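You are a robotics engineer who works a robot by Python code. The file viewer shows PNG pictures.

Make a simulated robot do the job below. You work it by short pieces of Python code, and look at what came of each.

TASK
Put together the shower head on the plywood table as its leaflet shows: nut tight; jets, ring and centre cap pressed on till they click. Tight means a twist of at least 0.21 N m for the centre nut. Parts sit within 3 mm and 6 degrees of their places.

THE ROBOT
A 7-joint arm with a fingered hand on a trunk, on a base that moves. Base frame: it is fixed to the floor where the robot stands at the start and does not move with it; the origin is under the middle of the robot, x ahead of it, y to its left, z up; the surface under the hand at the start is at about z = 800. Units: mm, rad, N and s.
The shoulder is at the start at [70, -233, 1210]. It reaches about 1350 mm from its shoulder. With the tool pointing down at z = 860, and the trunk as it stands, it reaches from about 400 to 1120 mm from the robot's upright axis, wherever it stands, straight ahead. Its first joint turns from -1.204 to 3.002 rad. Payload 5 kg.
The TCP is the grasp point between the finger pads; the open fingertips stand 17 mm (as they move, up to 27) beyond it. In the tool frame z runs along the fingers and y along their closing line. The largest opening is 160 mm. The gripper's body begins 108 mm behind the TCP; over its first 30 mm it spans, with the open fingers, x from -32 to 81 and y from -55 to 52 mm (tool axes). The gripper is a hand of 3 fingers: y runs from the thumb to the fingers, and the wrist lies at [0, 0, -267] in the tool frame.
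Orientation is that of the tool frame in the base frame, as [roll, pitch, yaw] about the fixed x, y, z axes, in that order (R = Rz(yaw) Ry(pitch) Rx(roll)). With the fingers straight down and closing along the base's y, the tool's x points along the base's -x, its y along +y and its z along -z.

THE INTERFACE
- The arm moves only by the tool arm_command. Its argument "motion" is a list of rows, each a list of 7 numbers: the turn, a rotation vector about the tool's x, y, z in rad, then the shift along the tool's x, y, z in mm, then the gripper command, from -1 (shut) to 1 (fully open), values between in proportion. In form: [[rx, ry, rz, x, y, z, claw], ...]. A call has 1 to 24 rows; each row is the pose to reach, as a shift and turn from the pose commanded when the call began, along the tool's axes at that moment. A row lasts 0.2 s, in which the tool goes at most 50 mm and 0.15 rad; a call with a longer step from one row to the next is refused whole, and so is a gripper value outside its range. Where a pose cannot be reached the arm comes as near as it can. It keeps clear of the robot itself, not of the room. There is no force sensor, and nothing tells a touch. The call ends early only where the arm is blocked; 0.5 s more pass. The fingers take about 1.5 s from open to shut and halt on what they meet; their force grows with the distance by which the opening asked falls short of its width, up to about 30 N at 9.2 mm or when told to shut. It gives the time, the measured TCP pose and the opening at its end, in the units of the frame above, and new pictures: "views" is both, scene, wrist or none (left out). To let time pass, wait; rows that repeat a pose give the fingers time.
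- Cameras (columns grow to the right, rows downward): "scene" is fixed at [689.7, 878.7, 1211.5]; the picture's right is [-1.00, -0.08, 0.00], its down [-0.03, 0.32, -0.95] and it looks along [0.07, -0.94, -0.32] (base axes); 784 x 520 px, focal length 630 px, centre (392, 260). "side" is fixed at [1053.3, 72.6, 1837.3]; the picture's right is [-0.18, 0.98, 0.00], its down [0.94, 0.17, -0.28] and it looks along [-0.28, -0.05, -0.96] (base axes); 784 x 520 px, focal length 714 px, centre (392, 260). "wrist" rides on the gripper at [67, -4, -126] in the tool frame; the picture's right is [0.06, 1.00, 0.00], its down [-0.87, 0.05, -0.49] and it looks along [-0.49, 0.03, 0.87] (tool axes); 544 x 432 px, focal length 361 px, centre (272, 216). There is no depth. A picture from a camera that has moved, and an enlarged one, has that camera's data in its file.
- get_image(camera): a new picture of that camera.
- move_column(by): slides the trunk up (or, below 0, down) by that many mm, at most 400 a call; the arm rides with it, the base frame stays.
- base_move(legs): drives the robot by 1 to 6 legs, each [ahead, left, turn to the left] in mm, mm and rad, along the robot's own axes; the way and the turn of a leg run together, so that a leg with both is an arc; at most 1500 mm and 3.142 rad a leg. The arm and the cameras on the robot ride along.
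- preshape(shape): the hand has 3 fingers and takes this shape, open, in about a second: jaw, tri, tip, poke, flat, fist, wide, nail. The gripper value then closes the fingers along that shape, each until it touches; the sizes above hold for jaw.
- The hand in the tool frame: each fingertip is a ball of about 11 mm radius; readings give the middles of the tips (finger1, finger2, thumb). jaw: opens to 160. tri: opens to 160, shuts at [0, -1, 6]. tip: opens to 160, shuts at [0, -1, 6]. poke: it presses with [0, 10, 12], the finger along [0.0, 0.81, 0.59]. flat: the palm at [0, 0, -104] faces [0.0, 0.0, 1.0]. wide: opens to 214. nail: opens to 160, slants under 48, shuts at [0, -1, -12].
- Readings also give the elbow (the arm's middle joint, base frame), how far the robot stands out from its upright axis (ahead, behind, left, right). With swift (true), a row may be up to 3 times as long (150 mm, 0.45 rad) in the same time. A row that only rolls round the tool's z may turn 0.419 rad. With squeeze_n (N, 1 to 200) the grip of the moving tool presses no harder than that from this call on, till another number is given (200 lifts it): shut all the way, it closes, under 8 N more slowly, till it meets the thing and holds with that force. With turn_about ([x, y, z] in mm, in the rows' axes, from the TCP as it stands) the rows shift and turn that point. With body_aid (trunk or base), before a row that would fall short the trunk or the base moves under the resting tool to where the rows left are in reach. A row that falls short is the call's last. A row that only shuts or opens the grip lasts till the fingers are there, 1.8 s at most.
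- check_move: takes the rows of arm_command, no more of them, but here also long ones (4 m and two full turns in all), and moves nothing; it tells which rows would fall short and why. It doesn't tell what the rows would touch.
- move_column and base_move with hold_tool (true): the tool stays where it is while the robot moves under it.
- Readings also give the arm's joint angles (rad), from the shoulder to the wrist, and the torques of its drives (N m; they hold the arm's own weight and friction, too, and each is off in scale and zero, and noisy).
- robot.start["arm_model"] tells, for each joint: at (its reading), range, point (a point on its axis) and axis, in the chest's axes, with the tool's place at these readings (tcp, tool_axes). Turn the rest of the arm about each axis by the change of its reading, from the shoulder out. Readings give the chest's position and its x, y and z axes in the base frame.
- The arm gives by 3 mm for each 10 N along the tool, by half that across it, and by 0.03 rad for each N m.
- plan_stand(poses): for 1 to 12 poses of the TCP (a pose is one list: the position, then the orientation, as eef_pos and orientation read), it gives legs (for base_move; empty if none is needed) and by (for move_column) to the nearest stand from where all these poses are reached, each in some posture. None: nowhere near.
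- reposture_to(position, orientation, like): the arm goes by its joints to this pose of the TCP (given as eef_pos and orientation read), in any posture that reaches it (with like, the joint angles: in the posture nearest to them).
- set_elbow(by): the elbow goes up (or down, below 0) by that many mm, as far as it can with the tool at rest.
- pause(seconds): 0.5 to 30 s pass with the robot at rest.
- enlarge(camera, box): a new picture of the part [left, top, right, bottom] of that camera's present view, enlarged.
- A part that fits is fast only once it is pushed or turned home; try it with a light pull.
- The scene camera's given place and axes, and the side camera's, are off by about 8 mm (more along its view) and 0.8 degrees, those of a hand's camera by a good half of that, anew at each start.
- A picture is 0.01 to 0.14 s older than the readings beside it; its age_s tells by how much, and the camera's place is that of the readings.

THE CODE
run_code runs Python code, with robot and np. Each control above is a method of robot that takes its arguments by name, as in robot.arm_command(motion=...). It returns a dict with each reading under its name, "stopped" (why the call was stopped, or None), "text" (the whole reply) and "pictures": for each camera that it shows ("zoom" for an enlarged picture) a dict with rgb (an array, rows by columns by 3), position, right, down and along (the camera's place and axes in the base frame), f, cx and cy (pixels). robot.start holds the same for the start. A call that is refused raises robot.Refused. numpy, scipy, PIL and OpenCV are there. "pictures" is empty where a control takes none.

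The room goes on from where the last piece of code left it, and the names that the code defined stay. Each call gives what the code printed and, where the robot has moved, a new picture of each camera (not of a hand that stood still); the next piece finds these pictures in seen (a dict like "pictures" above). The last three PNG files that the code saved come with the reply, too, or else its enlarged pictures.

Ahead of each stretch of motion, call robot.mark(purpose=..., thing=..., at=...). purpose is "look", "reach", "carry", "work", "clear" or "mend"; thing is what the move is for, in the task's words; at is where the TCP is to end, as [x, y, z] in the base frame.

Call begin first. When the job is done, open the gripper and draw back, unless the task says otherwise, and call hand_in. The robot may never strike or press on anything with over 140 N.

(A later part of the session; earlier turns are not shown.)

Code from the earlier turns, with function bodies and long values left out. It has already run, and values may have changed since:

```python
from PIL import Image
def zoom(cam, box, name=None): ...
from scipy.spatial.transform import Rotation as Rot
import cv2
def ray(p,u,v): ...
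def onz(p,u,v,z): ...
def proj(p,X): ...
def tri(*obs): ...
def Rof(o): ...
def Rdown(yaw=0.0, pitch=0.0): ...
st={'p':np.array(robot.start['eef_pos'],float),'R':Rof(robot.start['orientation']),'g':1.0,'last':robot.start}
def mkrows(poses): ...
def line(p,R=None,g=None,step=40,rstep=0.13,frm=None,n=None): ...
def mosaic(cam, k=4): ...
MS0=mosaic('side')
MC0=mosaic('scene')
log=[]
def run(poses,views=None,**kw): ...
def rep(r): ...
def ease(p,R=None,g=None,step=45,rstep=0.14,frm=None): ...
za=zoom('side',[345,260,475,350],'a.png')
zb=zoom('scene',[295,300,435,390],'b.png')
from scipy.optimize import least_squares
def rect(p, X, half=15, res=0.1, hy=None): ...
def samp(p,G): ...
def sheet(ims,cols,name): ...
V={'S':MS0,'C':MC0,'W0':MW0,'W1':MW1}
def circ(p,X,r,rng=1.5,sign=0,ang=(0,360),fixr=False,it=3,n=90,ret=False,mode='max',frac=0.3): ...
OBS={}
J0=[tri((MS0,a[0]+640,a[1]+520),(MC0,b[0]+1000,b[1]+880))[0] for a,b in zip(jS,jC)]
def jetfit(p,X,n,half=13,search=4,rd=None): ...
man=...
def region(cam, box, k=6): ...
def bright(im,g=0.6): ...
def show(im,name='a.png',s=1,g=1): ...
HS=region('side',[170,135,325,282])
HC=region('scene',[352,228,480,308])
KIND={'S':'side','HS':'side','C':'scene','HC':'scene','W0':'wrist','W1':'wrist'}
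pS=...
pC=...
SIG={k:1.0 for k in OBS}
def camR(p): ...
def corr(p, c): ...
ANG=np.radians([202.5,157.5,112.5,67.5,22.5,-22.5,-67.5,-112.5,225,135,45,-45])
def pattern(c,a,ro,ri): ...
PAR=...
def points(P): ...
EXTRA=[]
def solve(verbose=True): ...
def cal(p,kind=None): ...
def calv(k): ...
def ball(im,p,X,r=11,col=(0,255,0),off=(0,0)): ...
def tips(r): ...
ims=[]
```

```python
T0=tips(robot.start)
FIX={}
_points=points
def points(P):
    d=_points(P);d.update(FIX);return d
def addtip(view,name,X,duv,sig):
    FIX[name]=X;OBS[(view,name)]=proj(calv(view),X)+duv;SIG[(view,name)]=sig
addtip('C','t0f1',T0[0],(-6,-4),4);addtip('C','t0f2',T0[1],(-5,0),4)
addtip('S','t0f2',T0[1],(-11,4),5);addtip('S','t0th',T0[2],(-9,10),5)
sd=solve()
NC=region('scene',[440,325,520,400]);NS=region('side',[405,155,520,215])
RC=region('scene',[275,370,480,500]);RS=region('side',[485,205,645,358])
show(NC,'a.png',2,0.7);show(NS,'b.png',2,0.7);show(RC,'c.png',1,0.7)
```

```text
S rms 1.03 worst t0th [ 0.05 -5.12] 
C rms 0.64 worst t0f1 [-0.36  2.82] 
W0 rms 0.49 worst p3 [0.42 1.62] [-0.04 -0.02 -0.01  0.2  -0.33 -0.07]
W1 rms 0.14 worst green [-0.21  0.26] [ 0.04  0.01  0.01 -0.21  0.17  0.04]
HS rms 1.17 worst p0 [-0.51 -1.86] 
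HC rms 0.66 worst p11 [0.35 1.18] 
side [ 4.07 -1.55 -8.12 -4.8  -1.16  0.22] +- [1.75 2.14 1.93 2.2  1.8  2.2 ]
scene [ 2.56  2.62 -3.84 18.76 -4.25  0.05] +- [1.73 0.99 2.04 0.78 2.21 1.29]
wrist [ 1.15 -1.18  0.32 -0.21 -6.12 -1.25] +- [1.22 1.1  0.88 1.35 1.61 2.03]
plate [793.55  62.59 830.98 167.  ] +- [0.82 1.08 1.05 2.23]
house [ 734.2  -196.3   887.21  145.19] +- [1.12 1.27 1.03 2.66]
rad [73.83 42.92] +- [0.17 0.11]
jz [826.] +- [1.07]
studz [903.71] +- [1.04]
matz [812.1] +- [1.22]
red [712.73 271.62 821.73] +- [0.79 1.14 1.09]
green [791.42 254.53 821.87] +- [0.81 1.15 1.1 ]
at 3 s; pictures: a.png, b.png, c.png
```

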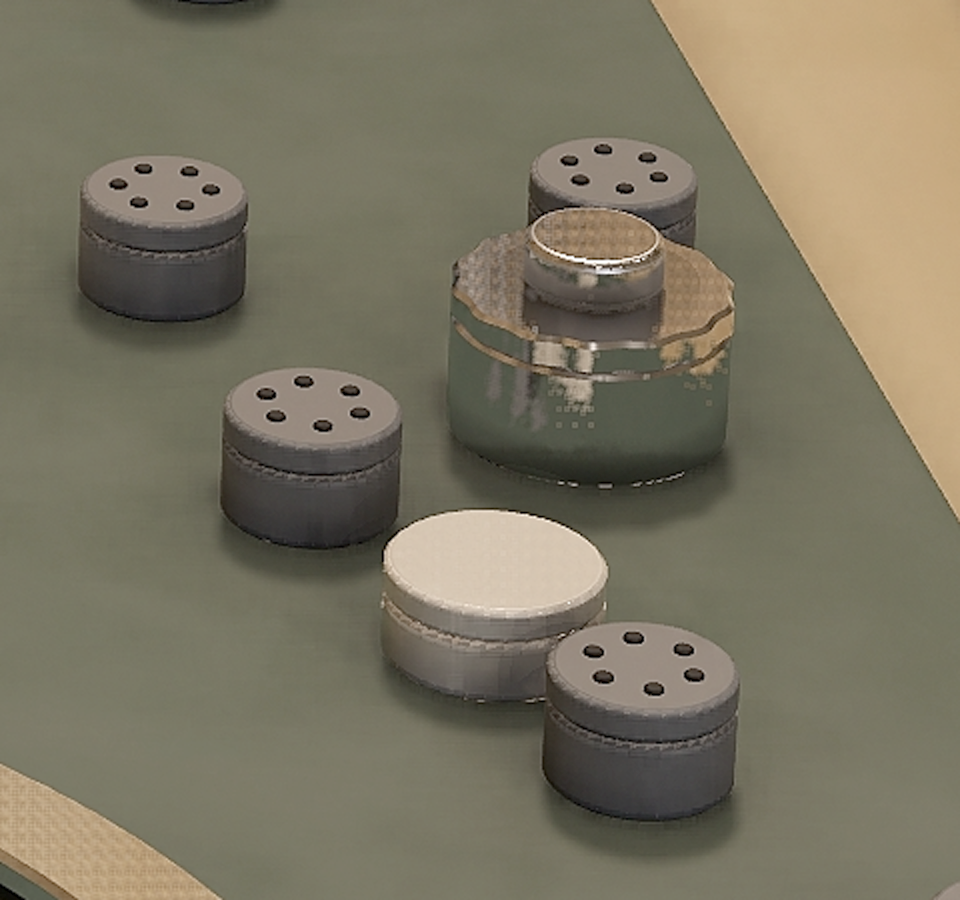

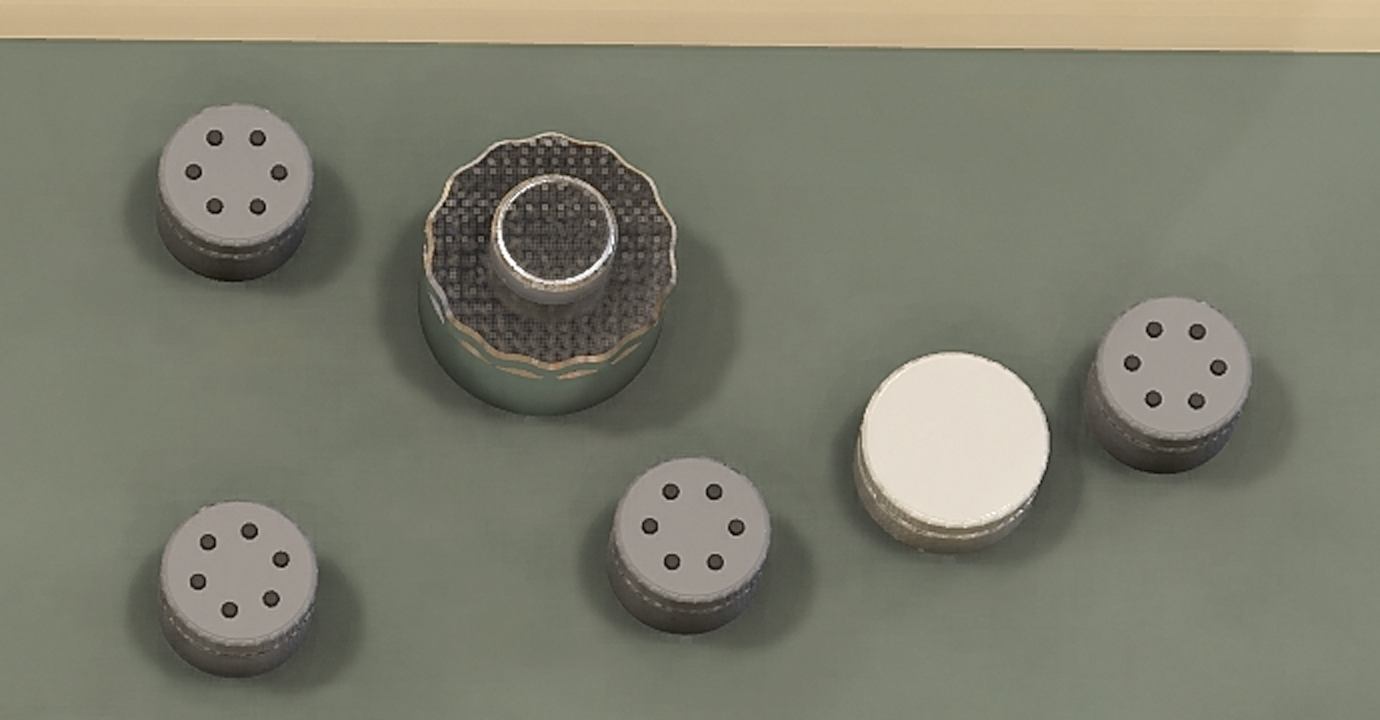

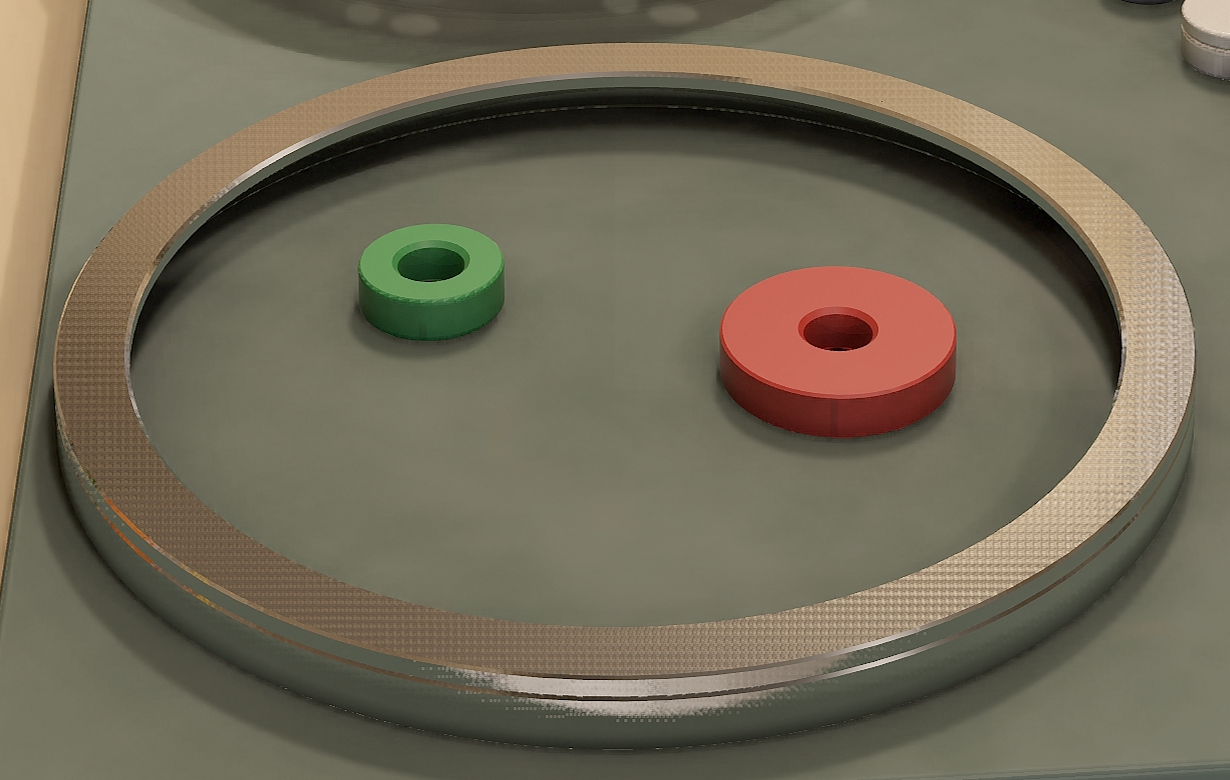

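```python
def circle_from(pts_list,guess):
    # pts_list: [(picture, [(u,v),...])]; fits a level circle (x,y,z,r)
    def f(q):
        return np.concatenate([[np.linalg.norm(onz(p,u,v,q[2])[:2]-q[:2])-q[3] for u,v in l] for p,l in pts_list])
    o=least_squares(f,guess);return o.x,np.abs(o.fun).max()
def zat(p,u,v,c,r,near=True):
    # height at which a pixel's ray meets the upright cylinder (c, r)
    o,d=ray(p,u,v);a=d[:2]@d[:2];m=o[:2]-np.asarray(c)[:2];b=2*m@d[:2];cc=m@m-r*r
    t=(-b+(-1 if near else 1)*np.sqrt(max(b*b-4*a*cc,0)))/(2*a);return float((o+d*t)[2])
nC,nS,rC,rS,hC,hS=cal(NC),cal(NS),cal(RC),cal(RS),calv('HC'),calv('HS')
nut=tri((nC,594/2,236/2),(nS,555/2,231/2));print('nut boss top',nut);nut=nut[0]
cap=tri((nC,495/2,560/2),(nS,955/2,440/2));print('cap top',cap);cap=cap[0]
def rad(p,X,dpx): return dpx/2*((X-p['position'])@p['along'])/p['f']
print('boss r',rad(nC,nut,(664-525)/2),'nut r',rad(nC,nut,(735-450)/2),rad(nS,nut,(677-424)/2),'cap r',rad(nC,cap,(608-383)/2))
print('nut z: shoulder',zat(nC,594/2,310/2,nut,7.9),'edge',zat(nC,594/2,345/2,nut,16),'groove',zat(nC,594/2,378/2,nut,16),'bottom',zat(nC,594/2,486/2,nut,15.5))
print('cap z: groove',zat(nC,495/2,642/2,cap,12),'bottom',zat(nC,495/2,700/2,cap,11.5))
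PT=points(PAR);j=PT['j4'];print('jet r',rad(nC,j,(402-223)/2),'groove',zat(nC,312/2,476/2,j,10),'bottom',zat(nC,312/2,547/2,j,9.5))
print('ring outer',circle_from([(rC,[(630,42),(55,360),(1195,345),(640,680)]),(calv('S'),[(1610+640,334+520),(1899+640,625+520),(1334+640,600+520),(1620+640,886+520)])],[760,280,825,106]))
for nm,r0,rng in (('ring in',91.5,3),('ring out',105,3)):
  for z in (823,825,827):
    print(nm,z,[np.r_[c[0][:2],c[1],c[2]] for c in (circ(p,[757.5,279.5,z],r0,4,n=180) for p in (rS,calv('W0')))])
h=PT['stud']
print('rim',circle_from([(hC,[(765/2,106/2),(97/2,305/2),(1439/2,300/2),(770/2,502/2)]),(hS,[(470,31),(38,430),(868,420),(430,808)])],[735,-196,880,100]))
print('shoulder',zat(hC,316/2,396/2,PT['p4'],7.2),zat(hC,1249/2,378/2,PT['p1'],7.2),'floor',zat(hC,941/2,440/2,PT['p8'],7),zat(hS,487,472,h,5.5))
print('stud r',rad(hC,h,(806-726)/2),'pin r',rad(hC,PT['p4'],(352-282)/2),'post r',rad(hC,PT['p4'],(370-264)/2))
zb_=cal(zb,'scene');za_=cal(za,'side')
hub=tri((zb_,394.5,167),(za_,420,112.5));print('hub top',hub,'r',rad(zb_,hub[0],453-335),'plate r',rad(zb_,hub[0]-[0,0,11],762-25))
print('plate under',zat(zb_,394,396,PAR['plate'],95),'rail',onz(zb_,160,379,812.1),onz(zb_,648,359,812.1))
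print('table',[tri((calv('S'),a*4,b*4),(calv('C'),c*4,d*4))[0] for a,b,c,d in ((80,385,285,257.5),(346,130,518,318),(335,7,556,158),(667,18,701,230),(400,125,539,338),(555,130,600,432),(401,18,590,209),(584,23,678,265))])
for i in range(12): print(i,PT['j%d'%i],PT['p%d'%i])
```

```text
nut boss top (array([619.39,  88.9 , 836.8 ]), [0.1, 0.1])
cap top (array([633.  , 143.67, 823.84]), [0.1, 0.1])
boss r 7.921006578508433 nut r 16.240912768884197 16.03734570878195 cap r 12.123627358103349
nut z: shoulder 831.2901095166937 edge 830.8716427332977 groove 826.7942674784617 bottom 813.1049966066521
cap z: groove 820.4404546321186 bottom 813.2705197323079
jet r 10.004210181455596 groove 822.3062094825405 bottom 813.3173654801512
ring outer (array([751.89, 278.19, 826.94, 104.18]), np.float64(0.9878650122535362))
ring in 823 [array([751.4 , 278.36,  91.08,   0.3 ]), array([752.19, 278.7 ,  91.55,   0.28])]
ring in 825 [array([751.93, 278.03,  90.93,   0.27]), array([751.59, 277.98,  91.14,   0.28])]
ring in 827 [array([752.5 , 277.65,  90.77,   0.29]), array([755.16, 278.17,  92.59,   0.68])]
ring out 823 [array([750.72, 278.5 , 104.5 ,   0.17]), array([755.1 , 280.02, 107.05,   0.54])]
ring out 825 [array([755.77, 279.98, 108.43,   0.61]), array([753.92, 278.87, 105.98,   0.48])]
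ring out 827 [array([751.57, 277.82, 103.78,   0.08]), array([755.59, 279.94, 105.58,   0.78])]
rim (array([ 734.27, -196.03,  879.62,   99.67]), np.float64(0.6617060050665771))
shoulder 875.3466487725275 875.1714847015453 floor 847.2322990003415 847.9958782993813
stud r 5.930174872583502 pin r 5.069379104456431 post r 7.67648835817688
hub top (array([793.55,  62.34, 843.02]), [0.0, 0.0]) r 15.030543894638166 plate r 94.2275456928288
plate under 827.9216341395113 rail [843.7  122.71 812.1 ] [726.41 102.71 812.1 ]
table [array([1024.38, -389.09,  801.18]), array([559.84, -88.35, 803.38]), array([ 518.19,  -93.91, 1065.21]), array([ 458.83,  320.97, 1064.18]), array([537.57,  -4.52, 806.89]), array([501.79, 240.75, 804.34]), array([ 478.33,  -15.55, 1004.98]), array([ 439.62,  230.  , 1002.21])]
0 [623.3  -55.28 826.  ] [ 670.8  -234.12  887.21]
1 [660.9  -37.22 826.  ] [ 662.62 -178.21  887.21]
2 [614.07  47.54 826.  ] [ 696.38 -132.89  887.21]
3 [667.61  56.91 826.  ] [ 752.29 -124.72  887.21]
4 [651.61 112.54 826.  ] [ 797.61 -158.47  887.21]
5 [619.   169.74 826.  ] [ 805.78 -214.38  887.21]
6 [585.2  218.64 826.  ] [ 772.03 -259.7   887.21]
7 [609.56 229.03 826.  ] [ 716.12 -267.87  887.21]
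8 [603.06 270.23 826.  ] [ 708.57 -230.72  887.21]
9 [575.6  275.67 826.  ] [ 699.78 -170.66  887.21]
10 [565.98 332.75 826.  ] [ 759.84 -161.88  887.21]
11 [613.19 340.68 826.  ] [ 768.62 -221.93  887.21]
at 3 s; pictures: none, as the robot has not moved
```

```python
print('table corners',[onz(calv('S'),a*4,b*4,802) for a,b in ((135,12),(80,385),(352,17))],'base',[onz(calv('S'),a*4,b*4,817) for a,b in ((187,146),(333,150),(170,287))])
def G(w): return w/80.-1
def path(pts,R=None,g=None,step=44,rstep=0.13,rad=60,frm=None,rspan=(0,1),gspan=(0,1),acc=16,end=6):
    # flowing path through corner points (rounded), easing in and out; the turn and the grip change on the way
    p0,R0,g0=frm if frm else (st['p'],st['R'],st['g'])
    R=R0 if R is None else R;g=g0 if g is None else g
    Q=[np.array(p0,float)]+[np.array(p,float) for p in pts];C=[Q[0]]
    for i in range(1,len(Q)-1):
        a,b=Q[i-1]-Q[i],Q[i+1]-Q[i];la,lb=np.linalg.norm(a),np.linalg.norm(b)
        A=Q[i]+a/la*min(rad,la*(0.85 if i==1 else 0.5));B=Q[i]+b/lb*min(rad,lb*(0.85 if i==len(Q)-2 else 0.5))
        C+=[(1-t)**2*A+2*t*(1-t)*Q[i]+t*t*B for t in np.linspace(0,1,20)]
    C=np.array(C+[Q[-1]]);s=np.r_[0,np.cumsum(np.linalg.norm(np.diff(C,axis=0),axis=1)+1e-9)];L=s[-1]
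    rv=R if np.ndim(R)==1 else Rot.from_matrix(R0.T@R).as_rotvec()
    sm=lambda t,sp:np.clip((t-sp[0])/(sp[1]-sp[0]),0,1)
    for n in range(1,80):
        k=np.arange(n);w=np.minimum.reduce([acc*(k+1.),end+acc*(n-1.-k),np.full(n,float(step))])
        if w.sum()<L: continue
        t=np.cumsum(w)/w.sum()
        if np.diff(np.r_[0,sm(t,rspan)]).max()*np.linalg.norm(rv)<=rstep: break
    return [(np.array([np.interp(x*L,s,C[:,c]) for c in range(3)]),R0@Rot.from_rotvec(rv*sm(x,rspan)).as_matrix(),g0+(g-g0)*sm(x,gspan)) for x in t]
tgt=[793.5,62.5,900]
robot.mark(purpose='reach',thing='face plate',at=[793.5,62.5,852])
r=robot.preshape(shape='tri');print(r['fingertips'],r['grip_width'])
ps=path([[793.5,62.5,1130],tgt],Rdown(0),G(46),rad=190)
print(len(ps),np.array([p[0] for p in ps]).round(0)[:,[0,2]].tolist())
r=run(ps);print(r['text'])
```

```text
table corners [array([ 407.07, -482.  ,  802.  ]), array([1024.29, -388.77,  802.  ]), array([ 351.9, -119.4,  802. ])] base [array([ 636.94, -326.67,  817.  ]), array([603.09, -99.61, 817.  ]), array([ 862.49, -293.3 ,  817.  ])]
[[14.9, 90.9, 5.6], [-15.2, 90.2, 5.7], [0.0, -91.6, 5.4]] 160.1
17 [[360.0, 1212.0], [391.0, 1206.0], [434.0, 1198.0], [476.0, 1190.0], [518.0, 1182.0], [561.0, 1174.0], [603.0, 1166.0], [645.0, 1156.0], [685.0, 1140.0], [721.0, 1117.0], [751.0, 1086.0], [773.0, 1049.0], [786.0, 1008.0], [793.0, 965.0], [794.0, 927.0], [794.0, 906.0], [794.0, 900.0]]
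t 8.2 pos [793.1, 61.7, 897.8] err [-0.4 -0.8 -2.2] rerr(mrad) [-0.59  1.    2.59] w 45.1
clock: 8.2
eef_pos: [793.1, 61.7, 897.8]
orientation: [-3.141, -0.001, -3.139]
grip_width: 45.1
shape: tri
fingertips: [[15.5, 33.2, 5.6], [-15.1, 33.7, 6.7], [0.7, -31.3, 4.3]]
joint angles: [2.009, 0.147, -2.131, 1.606, -1.066, 0.412, 1.44]
joint torques: [42.91, 0.27, 17.58, -6.44, 0.07, 0.65, 0.61]
elbow: [585.5, -284.3, 1429.3]
joints allow a turn about the tool's z of: [1.571, -4.712]
trunk travel left (down, up): [-600.0, 340.0]
robot x, y, heading: [0.5, -0.4, -0.004]
stands out: [847.0, 280.0, 280.0, 374.0]
chest position: [6.4, -3.2, 1209.3]
chest axes: [[1.0, 0.0, -0.0051], [0.0, 1.0, 0.0018], [0.0051, -0.0018, 1.0]]
at 8 s; pictures: scene, wrist, side
```

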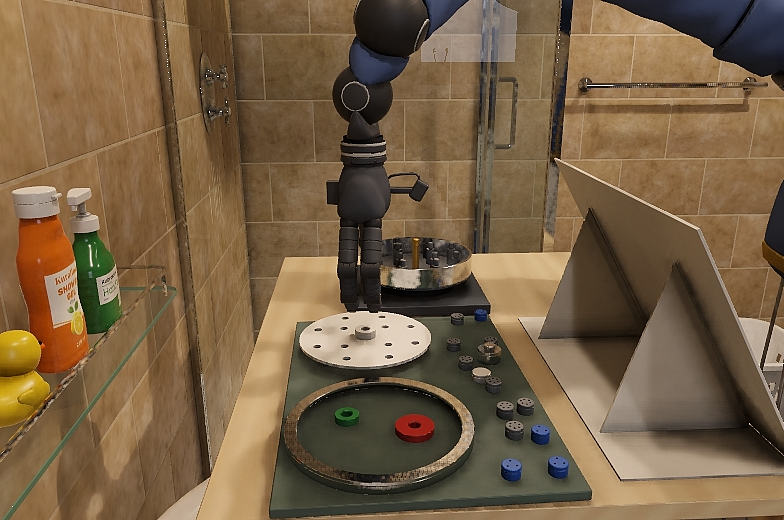

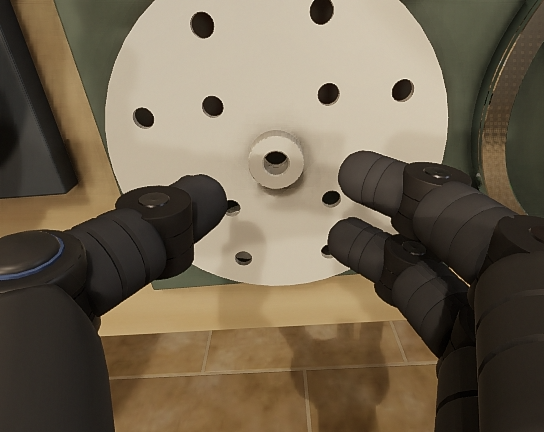

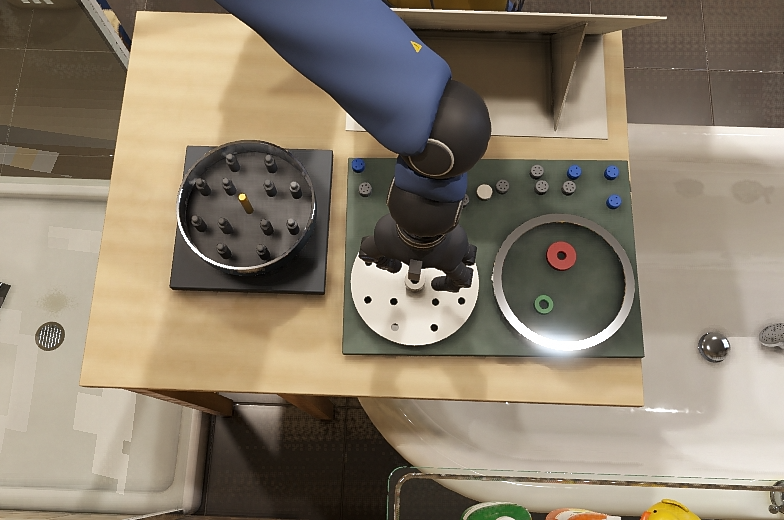

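```python
HP={}
def wview(name,box=(0,0,544,432),k=2):
    p=region('wrist',box,k);V[name]=p;KIND[name]='wrist';HP[name]=(st['p'].copy(),st['R'].copy(),{a:b for a,b in st['last'].items() if a!='pictures'})
    return cal(p)
def addholes(name,pre='h',idx=range(12),sig=0.6,skip=()):
    p=cal(V[name],KIND[name]);PT=points(PAR);out=[]
    for i in idx:
        if i in skip: continue
        n='%s%d'%(pre,i);u,v=proj(p,PT[n]);H,Wd=p['rgb'].shape[:2];m=7*p['f']/((PT[n]-p['position'])@p['along'])
        if not(m<u<Wd-m and m<v<H-m): continue
        X,r_,e=circ(p,PT[n],5.65,2.2,sign=1,mode='outer',frac=0.25,it=4)
        if e<0.09 and abs(r_-5.65)<0.25:
            OBS[(name,n)]=proj(p,X);SIG[(name,n)]=sig;out.append((i,(X-PT[n])[:2].round(2).tolist(),round(float(r_),2)))
    print(name,out)
w=wview('W2',k=3)
addholes('W2')
sd=solve()
def toolcam(k):
    p,R,r=HP[k];c=V[k];Rr=Rof(r['orientation'])
    print(k,'vs cmd',R.T@(c['position']-p),Rot.from_matrix(R.T@camR(c)).as_rotvec()*1000,'| vs read',Rr.T@(c['position']-np.array(r['eef_pos'])),Rot.from_matrix(Rr.T@camR(c)).as_rotvec()*1000)
HP['W0']=(np.array(robot.start['eef_pos']),Rof(robot.start['orientation']),robot.start);HP['W1']=(log[0][0],log[0][1],log[0][3])
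for k in ('W0','W1','W2'): toolcam(k)
w=calv('W2');im=bright(w['rgb'],0.5).copy()
for X in tips(st['last']): ball(im,w,X)
show(im[250:950,300:1400],'a.png')
FC=region('scene',[320,250,410,345]);c=cal(FC);im=bright(c['rgb'],0.5).copy()
for X in tips(st['last']): ball(im,c,X)
FS=region('side',[350,225,480,310]);s=cal(FS);im2=bright(s['rgb'],0.5).copy()
for X in tips(st['last']): ball(im2,s,X)
sheet([im,im2],2,'b.png')
```

```text
W2 [(0, [1.58, 0.97], 5.69), (2, [1.36, 0.5], 5.7), (5, [0.8, 1.01], 5.69), (7, [1.38, 1.2], 5.69), (8, [1.41, 1.01], 5.7), (9, [1.4, 0.68], 5.7), (10, [1.06, 0.68], 5.7)]
S rms 1.14 worst t0th [ 1.17 -6.02] 
C rms 0.63 worst t0f1 [-0.71  2.79] 
W0 rms 0.56 worst p3 [0.44 1.91] [ 0.11  0.17  0.21 -0.64  0.38 -0.21]
W1 rms 0.15 worst red [ 0.29 -0.09] [ 0.02 -0.08 -0.03  0.39 -0.03 -0.18]
HS rms 1.19 worst p0 [-0.55 -1.93] 
HC rms 0.70 worst p11 [0.39 1.24] 
W2 rms 0.11 worst h5 [-0.12  0.15] [-0.12 -0.11 -0.18  0.2  -0.48  0.32]
side [  4.4   -0.99 -10.88  -5.16  -1.61  -1.81] +- [1.71 2.14 1.28 2.2  1.76 1.81]
scene [ 3.75  3.18 -6.71 18.55 -6.24 -0.41] +- [1.5  0.94 1.43 0.77 1.84 1.22]
wrist [ 0.51 -1.96 -0.53 -1.11 -4.89 -2.63] +- [1.08 0.92 0.74 1.08 1.18 1.79]
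plate [794.26  62.76 829.86 169.08] +- [0.77 1.05 0.86 1.83]
house [ 735.21 -197.16  886.21  147.34] +- [1.   1.11 0.88 2.33]
rad [74.08 43.06] +- [0.09 0.07]
jz [824.82] +- [0.87]
studz [902.78] +- [0.91]
matz [810.99] +- [1.04]
red [712.73 272.34 820.6 ] +- [0.78 1.08 0.89]
green [791.73 255.37 820.75] +- [0.78 1.08 0.9 ]
W0 vs cmd [  67.05   -6.49 -125.27] [-411.87 -387.82 1473.19] | vs read [  67.05   -6.49 -125.27] [-411.87 -387.82 1473.19]
W1 vs cmd [  67.34   -4.01 -125.5 ] [-412.28 -387.42 1478.14] | vs read [  66.87   -6.41 -126.22] [-415.03 -385.73 1473.3 ]
W2 vs cmd [  67.3   -5.6 -123.8] [-411.2  -385.34 1469.76] | vs read [  67.04   -4.7  -125.93] [-412.06 -386.37 1472.27]
at 8 s; pictures: a.png, b.png
```

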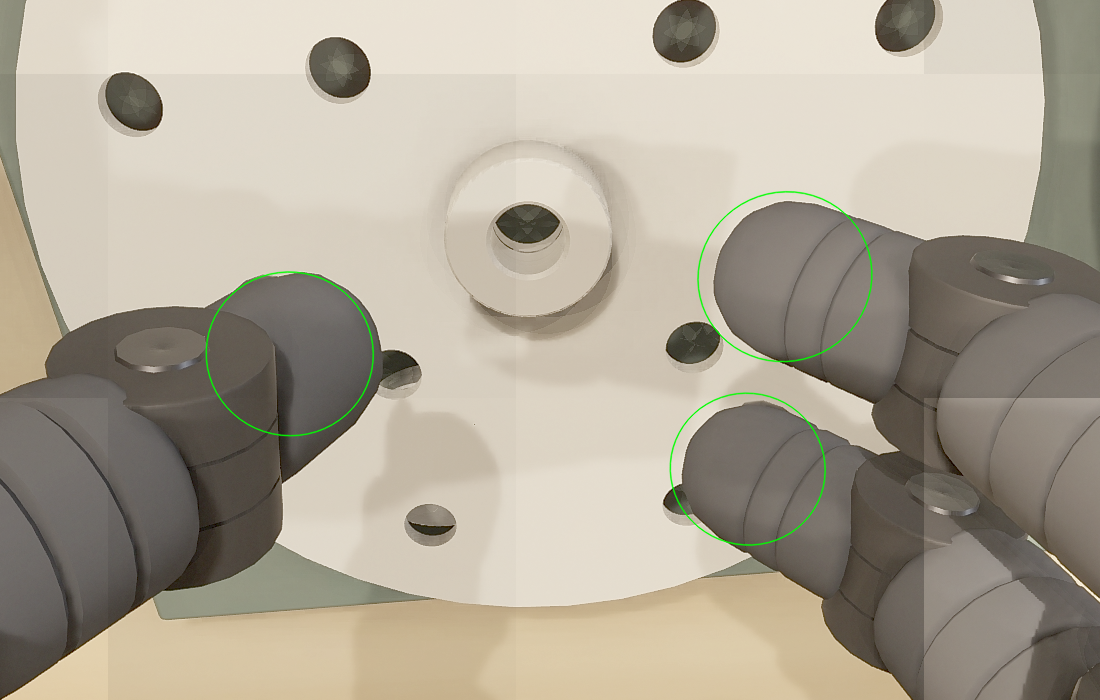

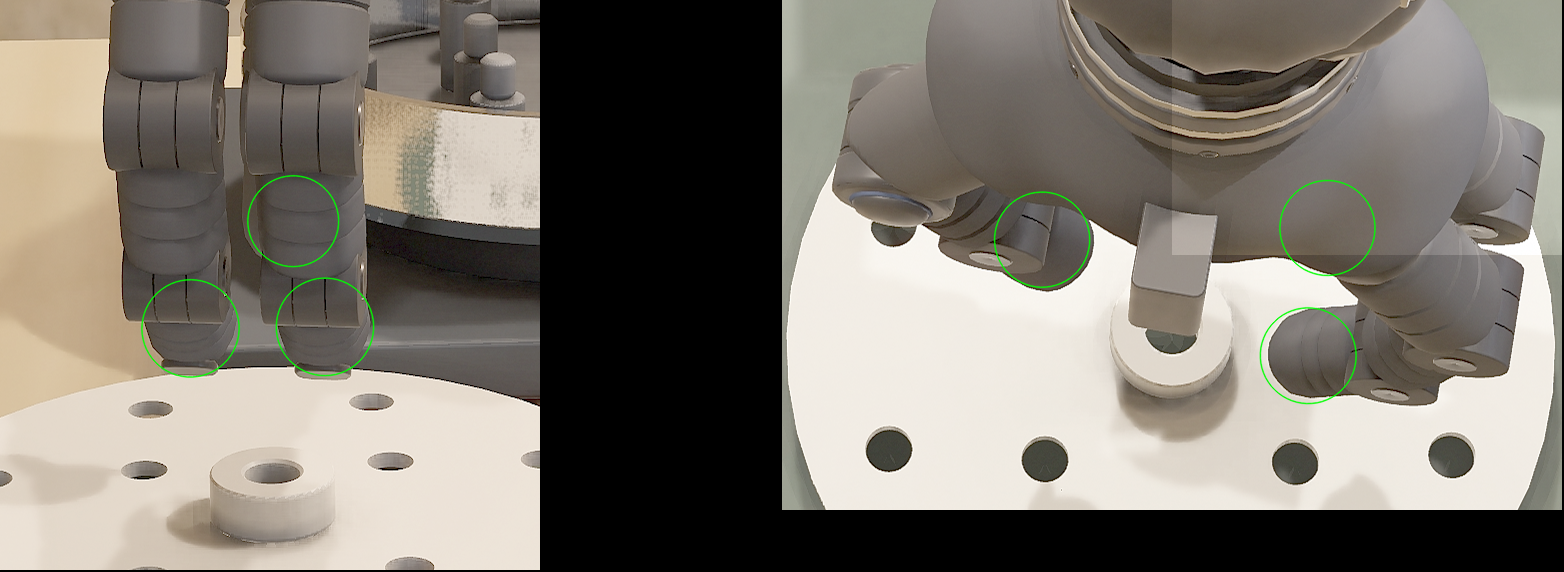

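```python
MR=Rot.from_rotvec(np.array([-413,-386.6,1473])/1000).as_matrix()
w=calv('W2');TC=camR(w).T@(np.array([793.5,62.5,897.8])-w['position'])
def hand(p=None):
    # hand pose from the hand camera's place (steadier than the readings)
    p=p or robot.get_image(camera='wrist')['pictures']['wrist']
    c=cal(p,'wrist');return c['position']+camR(c)@TC, camR(p)@MR.T
def herr(p=None):
    h,R=hand(p);e=h-st['p'];er=Rot.from_matrix(R@st['R'].T).as_rotvec()*1000
    print('hand',h,'off cmd',e,'rot',er);return h,R
h,R=herr()
off=h-st['p']
tgt=np.array([794.3,60.3,847.3])
r=run(path([tgt-off],acc=12,end=4));h,R=herr();print(r['fingertips'],r['joint torques'])
FC=region('scene',[320,280,410,360]);show(FC,'a.png',2,0.6)
```

```text
hand [793.69  62.7  897.71] off cmd [ 0.19  0.2  -2.29] rot [-1.26  1.67  3.28]
t 9.5 pos [793.7, 60.0, 849.4] err [-0.41 -0.1  -0.19] rerr(mrad) [-0.59  1.    2.59] w 45.1
hand [795.12  59.25 847.72] off cmd [ 1.01 -0.85 -1.87] rot [-1.38  1.49  2.71]
[[14.1, 33.3, 7.3], [-14.9, 32.5, 7.2], [0.3, -35.5, 4.4]] [44.12, 0.18, 18.24, -6.54, 0.16, 0.67, 0.5]
at 10 s; pictures: scene, wrist, side, a.png
```

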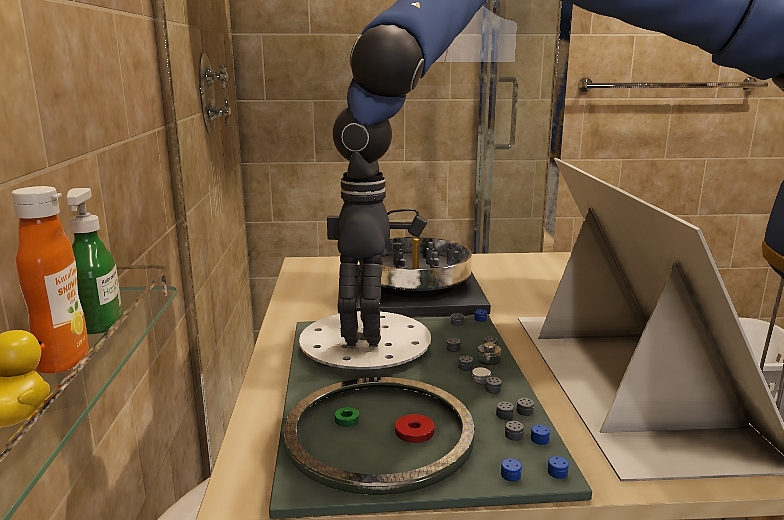

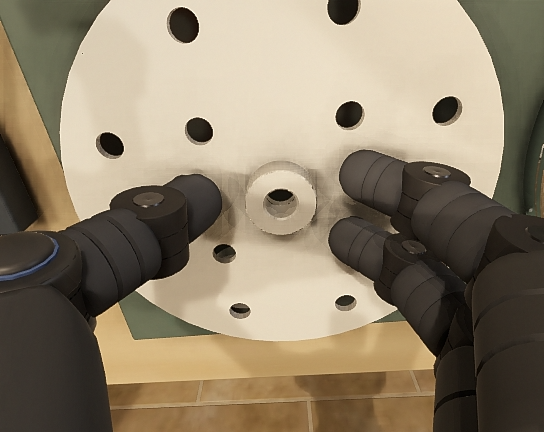

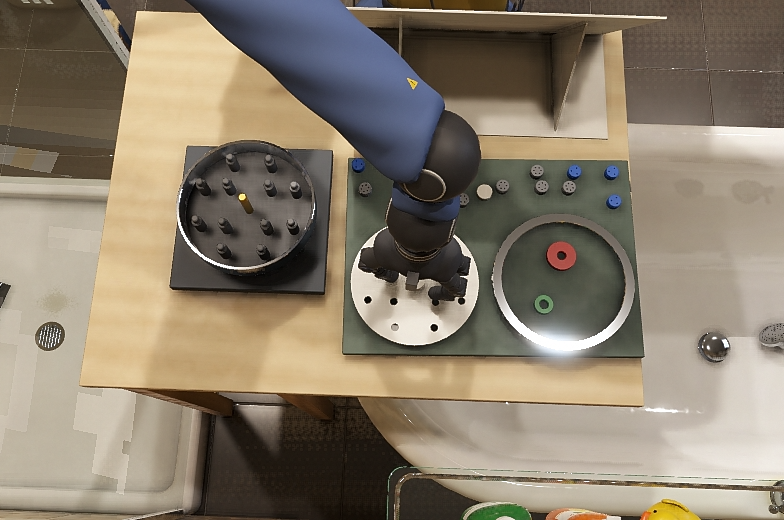

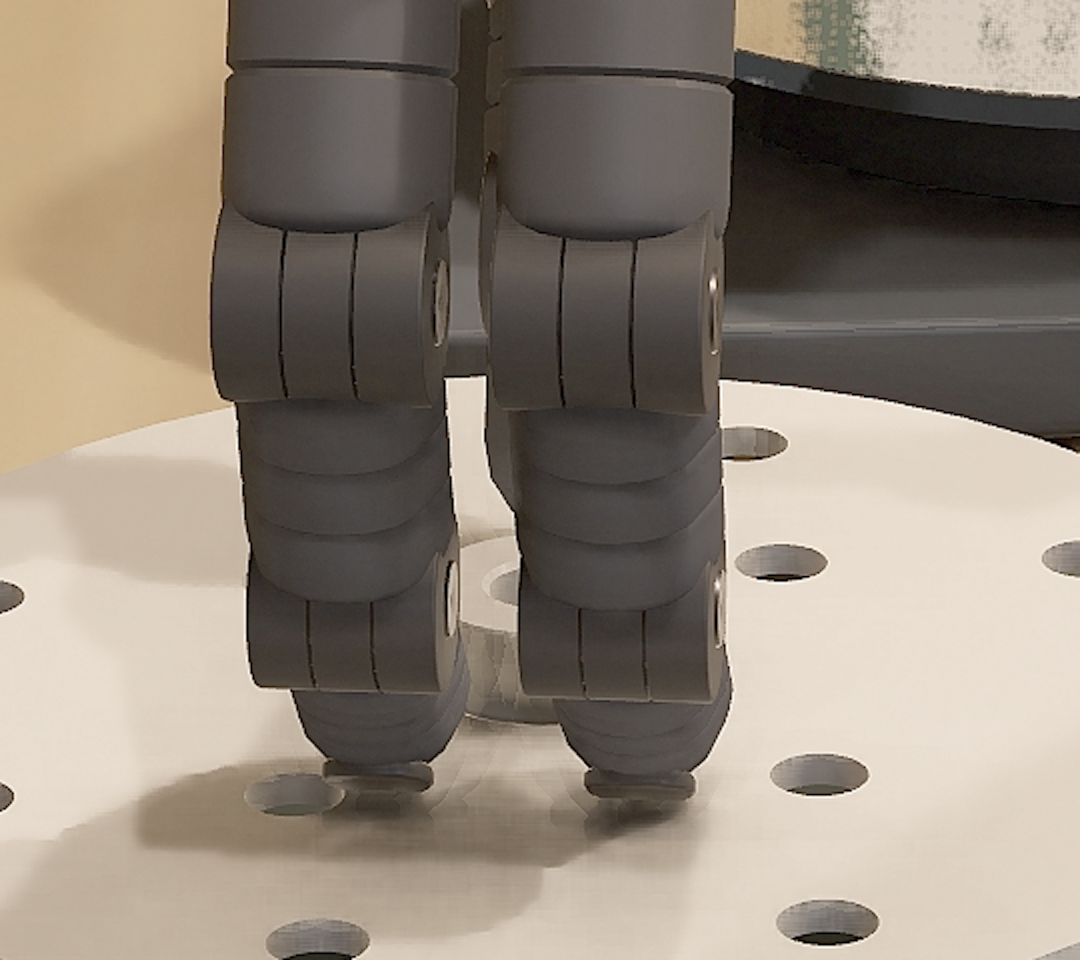

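```python
w=wview('W3',k=2);addholes('W3')
robot.mark(purpose='reach',thing='face plate',at=[794,60,848])
def grip(g,sq=None,n=1):
    kw={} if sq is None else {'squeeze_n':sq}
    return run([(st['p'],st['R'],g)]*n,**kw)
r=grip(-1,20);print(r['fingertips'],r['joint torques']);h,R=herr()
w=wview('tmp',k=2);p=V.pop('tmp')
def platefit(w,c0,a0,zfree=True,tilt=False,verbose=True,rng=2.5):
    # pose of the plate from its holes in one calibrated picture
    q=np.r_[c0,a0,0,0].astype(float)
    def pts(q):
        Pp=pattern([0,0,0],q[3],*PAR['rad']);return Pp@Rot.from_rotvec([q[4]/1000,q[5]/1000,0]).as_matrix().T+q[:3]
    H,Wd=w['rgb'].shape[:2]
    for it in range(2):
        ob=[]
        for i,X0 in enumerate(pts(q)):
            u,v=proj(w,X0);m=7*w['f']/((X0-w['position'])@w['along'])
            if not(m<u<Wd-m and m<v<H-m): continue
            X,r_,e=circ(w,X0,5.7,rng if it==0 else 1.0,sign=1,mode='outer',frac=0.25,it=4)
            if e<0.13 and abs(r_-5.7)<0.3: ob.append((i,proj(w,X)))
        if len(ob)<3: print('few holes',len(ob));return q
        ii=[o[0] for o in ob];uv=np.array([o[1] for o in ob])
        f=lambda x:np.r_[(proj(w,pts(x)[ii])-uv).ravel(),x[4:]/(30 if tilt else 0.01),(x[2]-c0[2])/(20 if zfree else 0.01)]
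        o=least_squares(f,q,loss='soft_l1');q=o.x
    if verbose: print('plate',q,'holes',ii,'res',np.abs(o.fun[:2*len(ii)]).max().round(2))
    return q
q=platefit(w,PAR['plate'][:3],PAR['plate'][3],tilt=True)
```

```text
W3 [(0, [0.26, -1.3], 5.71), (2, [0.15, -1.78], 5.72), (4, [-0.28, -1.64], 5.71), (5, [-0.34, -1.39], 5.71), (7, [0.05, -1.13], 5.71), (8, [0.1, -1.3], 5.72), (9, [0.15, -1.6], 5.72), (11, [-0.2, -1.34], 5.72)]
t 11.4 pos [793.7, 60.0, 849.4] err [-0.41 -0.1  -0.19] rerr(mrad) [-0.59  1.    2.59] w 20.7
[[15.2, 18.4, 6.0], [-14.3, 18.1, 5.5], [0.0, -21.7, 4.3]] [43.78, -0.55, 18.0, -6.72, 0.23, 0.64, 0.36]
hand [795.16  59.29 847.84] off cmd [ 1.05 -0.81 -1.75] rot [-1.95  1.18  2.89]
plate [794.54  61.12 829.24 168.58   0.4   -0.28] holes [0, 2, 4, 5, 7, 8, 9, 11] res 0.18
at 11 s; pictures: scene, wrist, side, 179_zoom.png, 180_zoom.png, 181_zoom.png
```

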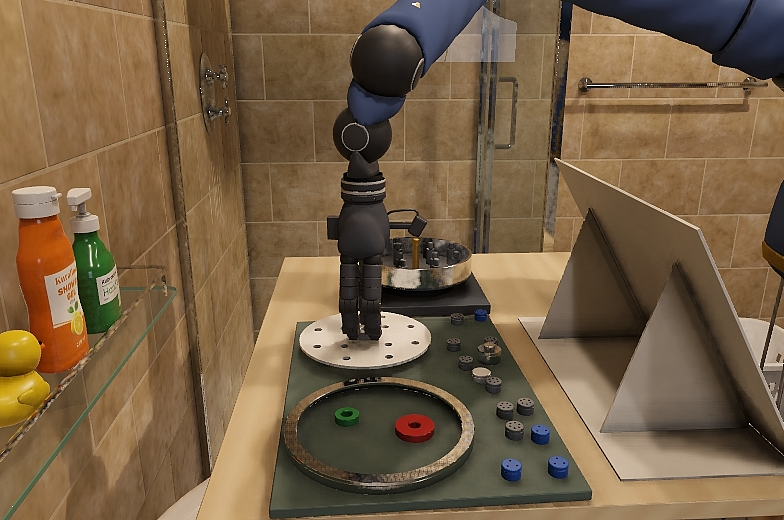

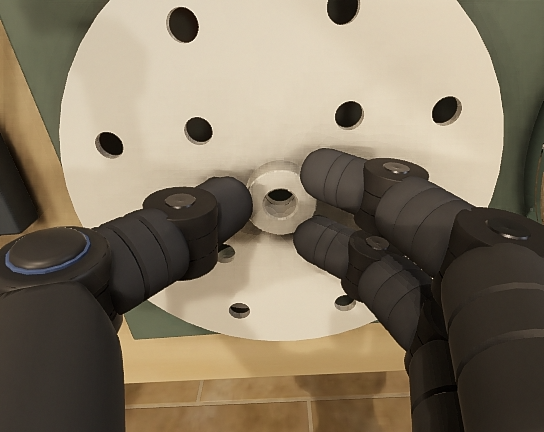

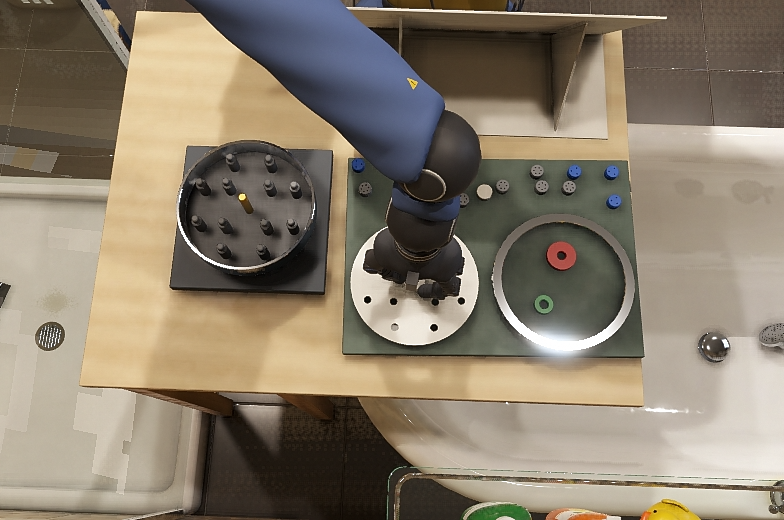

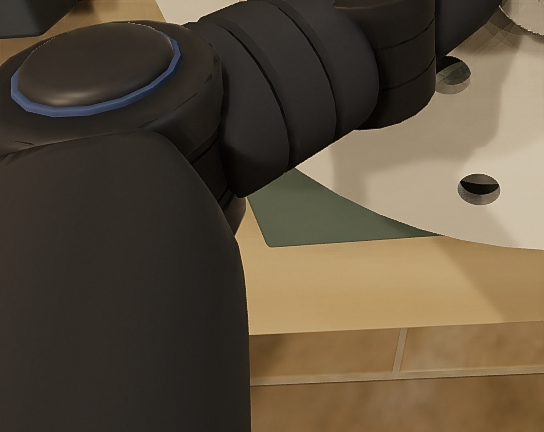

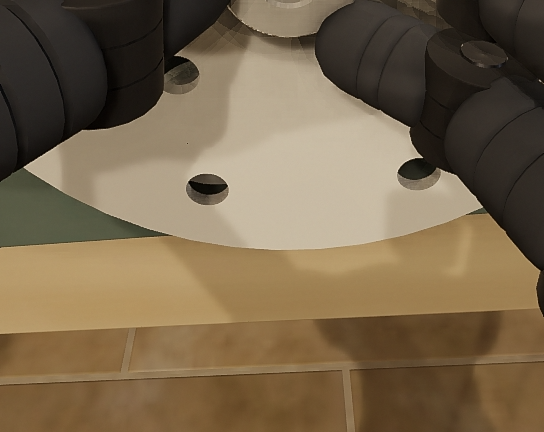

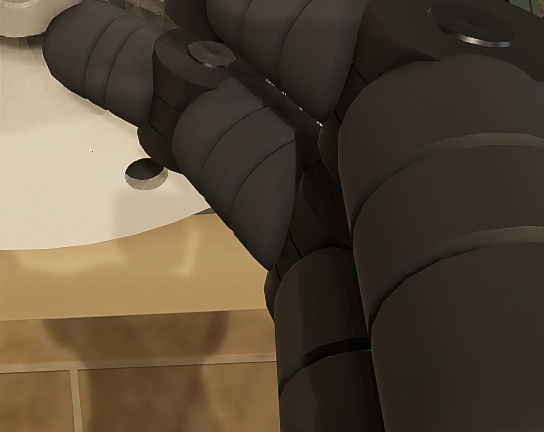

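```python
robot.mark(purpose='carry',thing='face plate (aside, to free the grey washer)',at=[505,-300,821])
p=st['p'].copy()
ps=path([[p[0],p[1],965],[690,-250,965],[505,-300,945],[505,-300,822]],rad=85,acc=10,end=3)
print(len(ps),np.array([q[0] for q in ps]).round(0).tolist())
r=run(ps);print(r['fingertips'],r['joint torques'],r['elbow']);h,R=herr()
w=cal(region('wrist',(0,0,544,432),2))
q=platefit(w,h+[-0.6,1.8,-18.5],168.6,tilt=True)
GS=region('side',[345,215,485,350]);show(GS,'a.png',1,0.7)
```

```text
20 [[794.0, 60.0, 859.0], [794.0, 60.0, 879.0], [793.0, 57.0, 908.0], [788.0, 41.0, 943.0], [776.0, 5.0, 962.0], [762.0, -35.0, 965.0], [748.0, -76.0, 965.0], [735.0, -117.0, 965.0], [721.0, -158.0, 965.0], [705.0, -198.0, 965.0], [679.0, -232.0, 963.0], [645.0, -258.0, 960.0], [605.0, -273.0, 956.0], [564.0, -284.0, 949.0], [528.0, -294.0, 929.0], [509.0, -299.0, 892.0], [505.0, -300.0, 860.0], [505.0, -300.0, 838.0], [505.0, -300.0, 825.0], [505.0, -300.0, 822.0]]
STOPPED stopped in row 9: the arm was blocked; the commanded pose is now the measured one clock: 13.5
eef_pos: [749.5, -62.9, 962.4]
orientation: [-3.141, 0.001, -3.138]
grip_width: 15.7
shape: tri
fingertips: [[14.7, 12.0, 4.1], [-15.1, 12.1, 3.9], [-0.3, -16.2, 1.5]]
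joint angles: [2.143, 0.374, -2.157, 1.831, -1.093, 0.419, 1.4]
joint torques: [38.87, -1.2, 17.86, -8.27, 0.05, 0.67, 0.43]
elbow: [530.1, -405.5, 1481.8]
joints allow a turn about the tool's z of: [1.571, -4.538]
trunk travel left (down, up): [-599.0, 341.0]
robot x, y, heading: [0.4, -0.1, -0.004]
stands out: [806.0, 280.0, 280.0, 502.0]
chest position: [5.4, -0.7, 1209.1]
chest axes: [[1.0, 0.0008, -0.0043], [-0.0008, 1.0, 0.0013], [0.0043, -0.0013, 1.0]]
stopped in row 9: the arm was blocked; the commanded pose is now the measured one
t 13.5 pos [749.5, -62.9, 962.4] err [0. 0. 0.] rerr(mrad) [0. 0. 0.] w 15.7
[[14.7, 12.0, 4.1], [-15.1, 12.1, 3.9], [-0.3, -16.2, 1.5]] [38.87, -1.2, 17.86, -8.27, 0.05, 0.67, 0.43] [530.1, -405.5, 1481.8]
hand [750.58 -64.24 963.8 ] off cmd [ 1.08 -1.34  1.4 ] rot [ 0.02  2.8  -0.77]
few holes 1
at 13 s; pictures: scene, wrist, side, a.png
```

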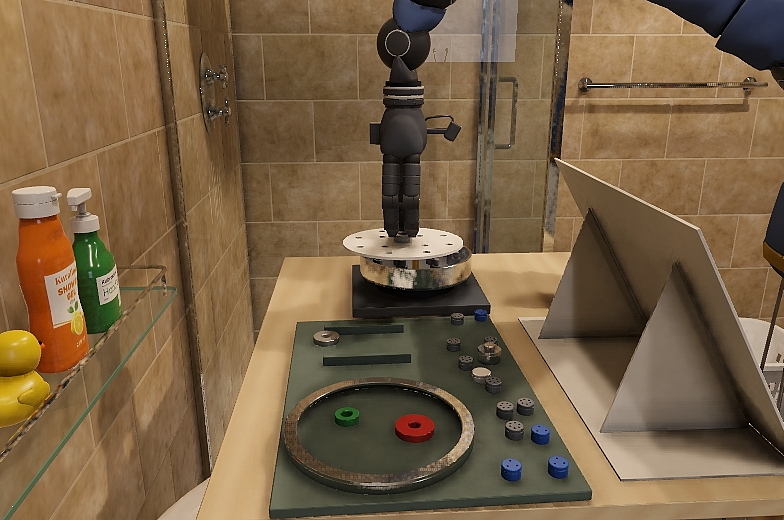

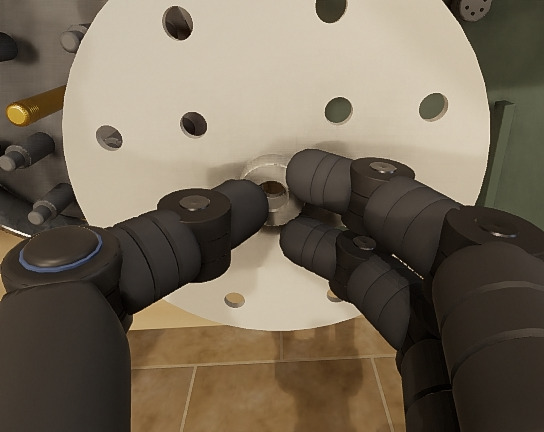

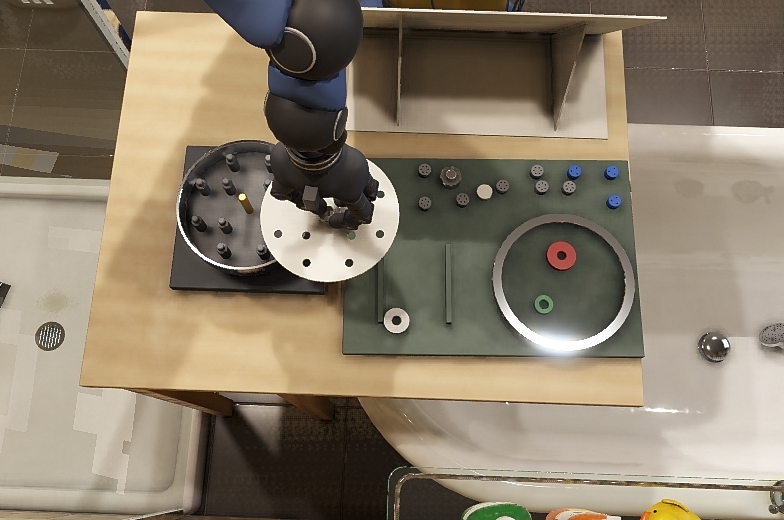

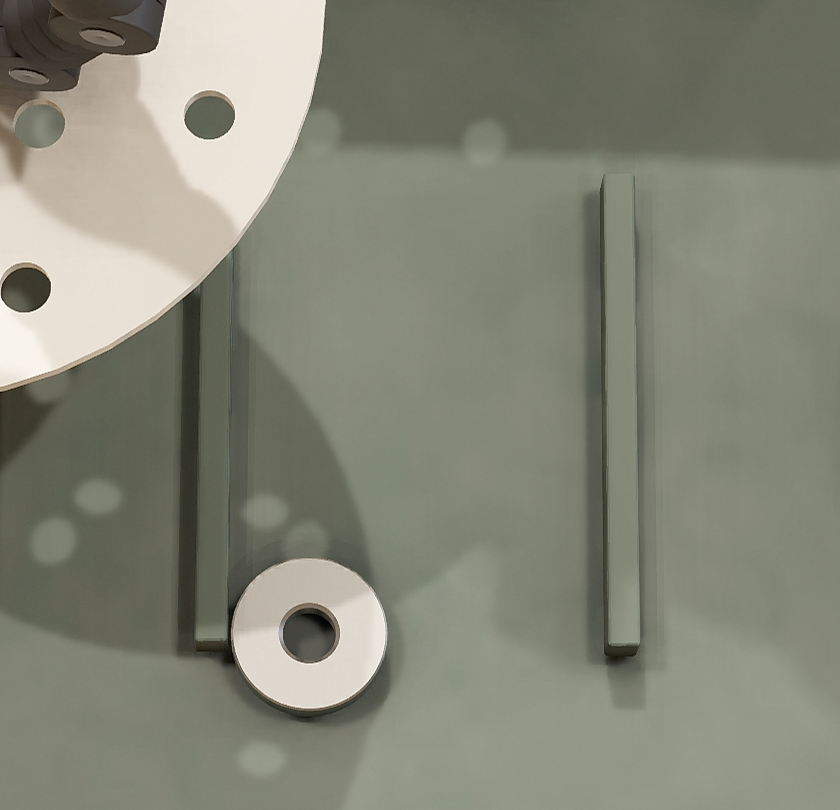

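```python
q=platefit(w,h+[-0.6,0,-26],168.6,tilt=True,rng=4.5)
q=platefit(w,q[:3],q[3],tilt=True)
A=region('wrist',(215,130,350,265),5);B=region('scene',(340,195,470,275),6)
sheet([bright(A['rgb'],0.5),bright(B['rgb'],0.5)],2,'a.png')
show(MC0['rgb'][:1200,1500:],'b.png',0.8,0.7);show(MS0['rgb'][:1300,:900],'c.png',0.8,0.7)
```

```text
plate [749.81 -65.76 938.44 168.23  26.27   8.19] holes [0, 2, 5, 7, 8, 9] res 0.12
plate [749.81 -65.76 938.44 168.22  26.24   8.19] holes [0, 2, 5, 7, 8, 9] res 0.12
at 13 s; pictures: a.png, b.png, c.png
```

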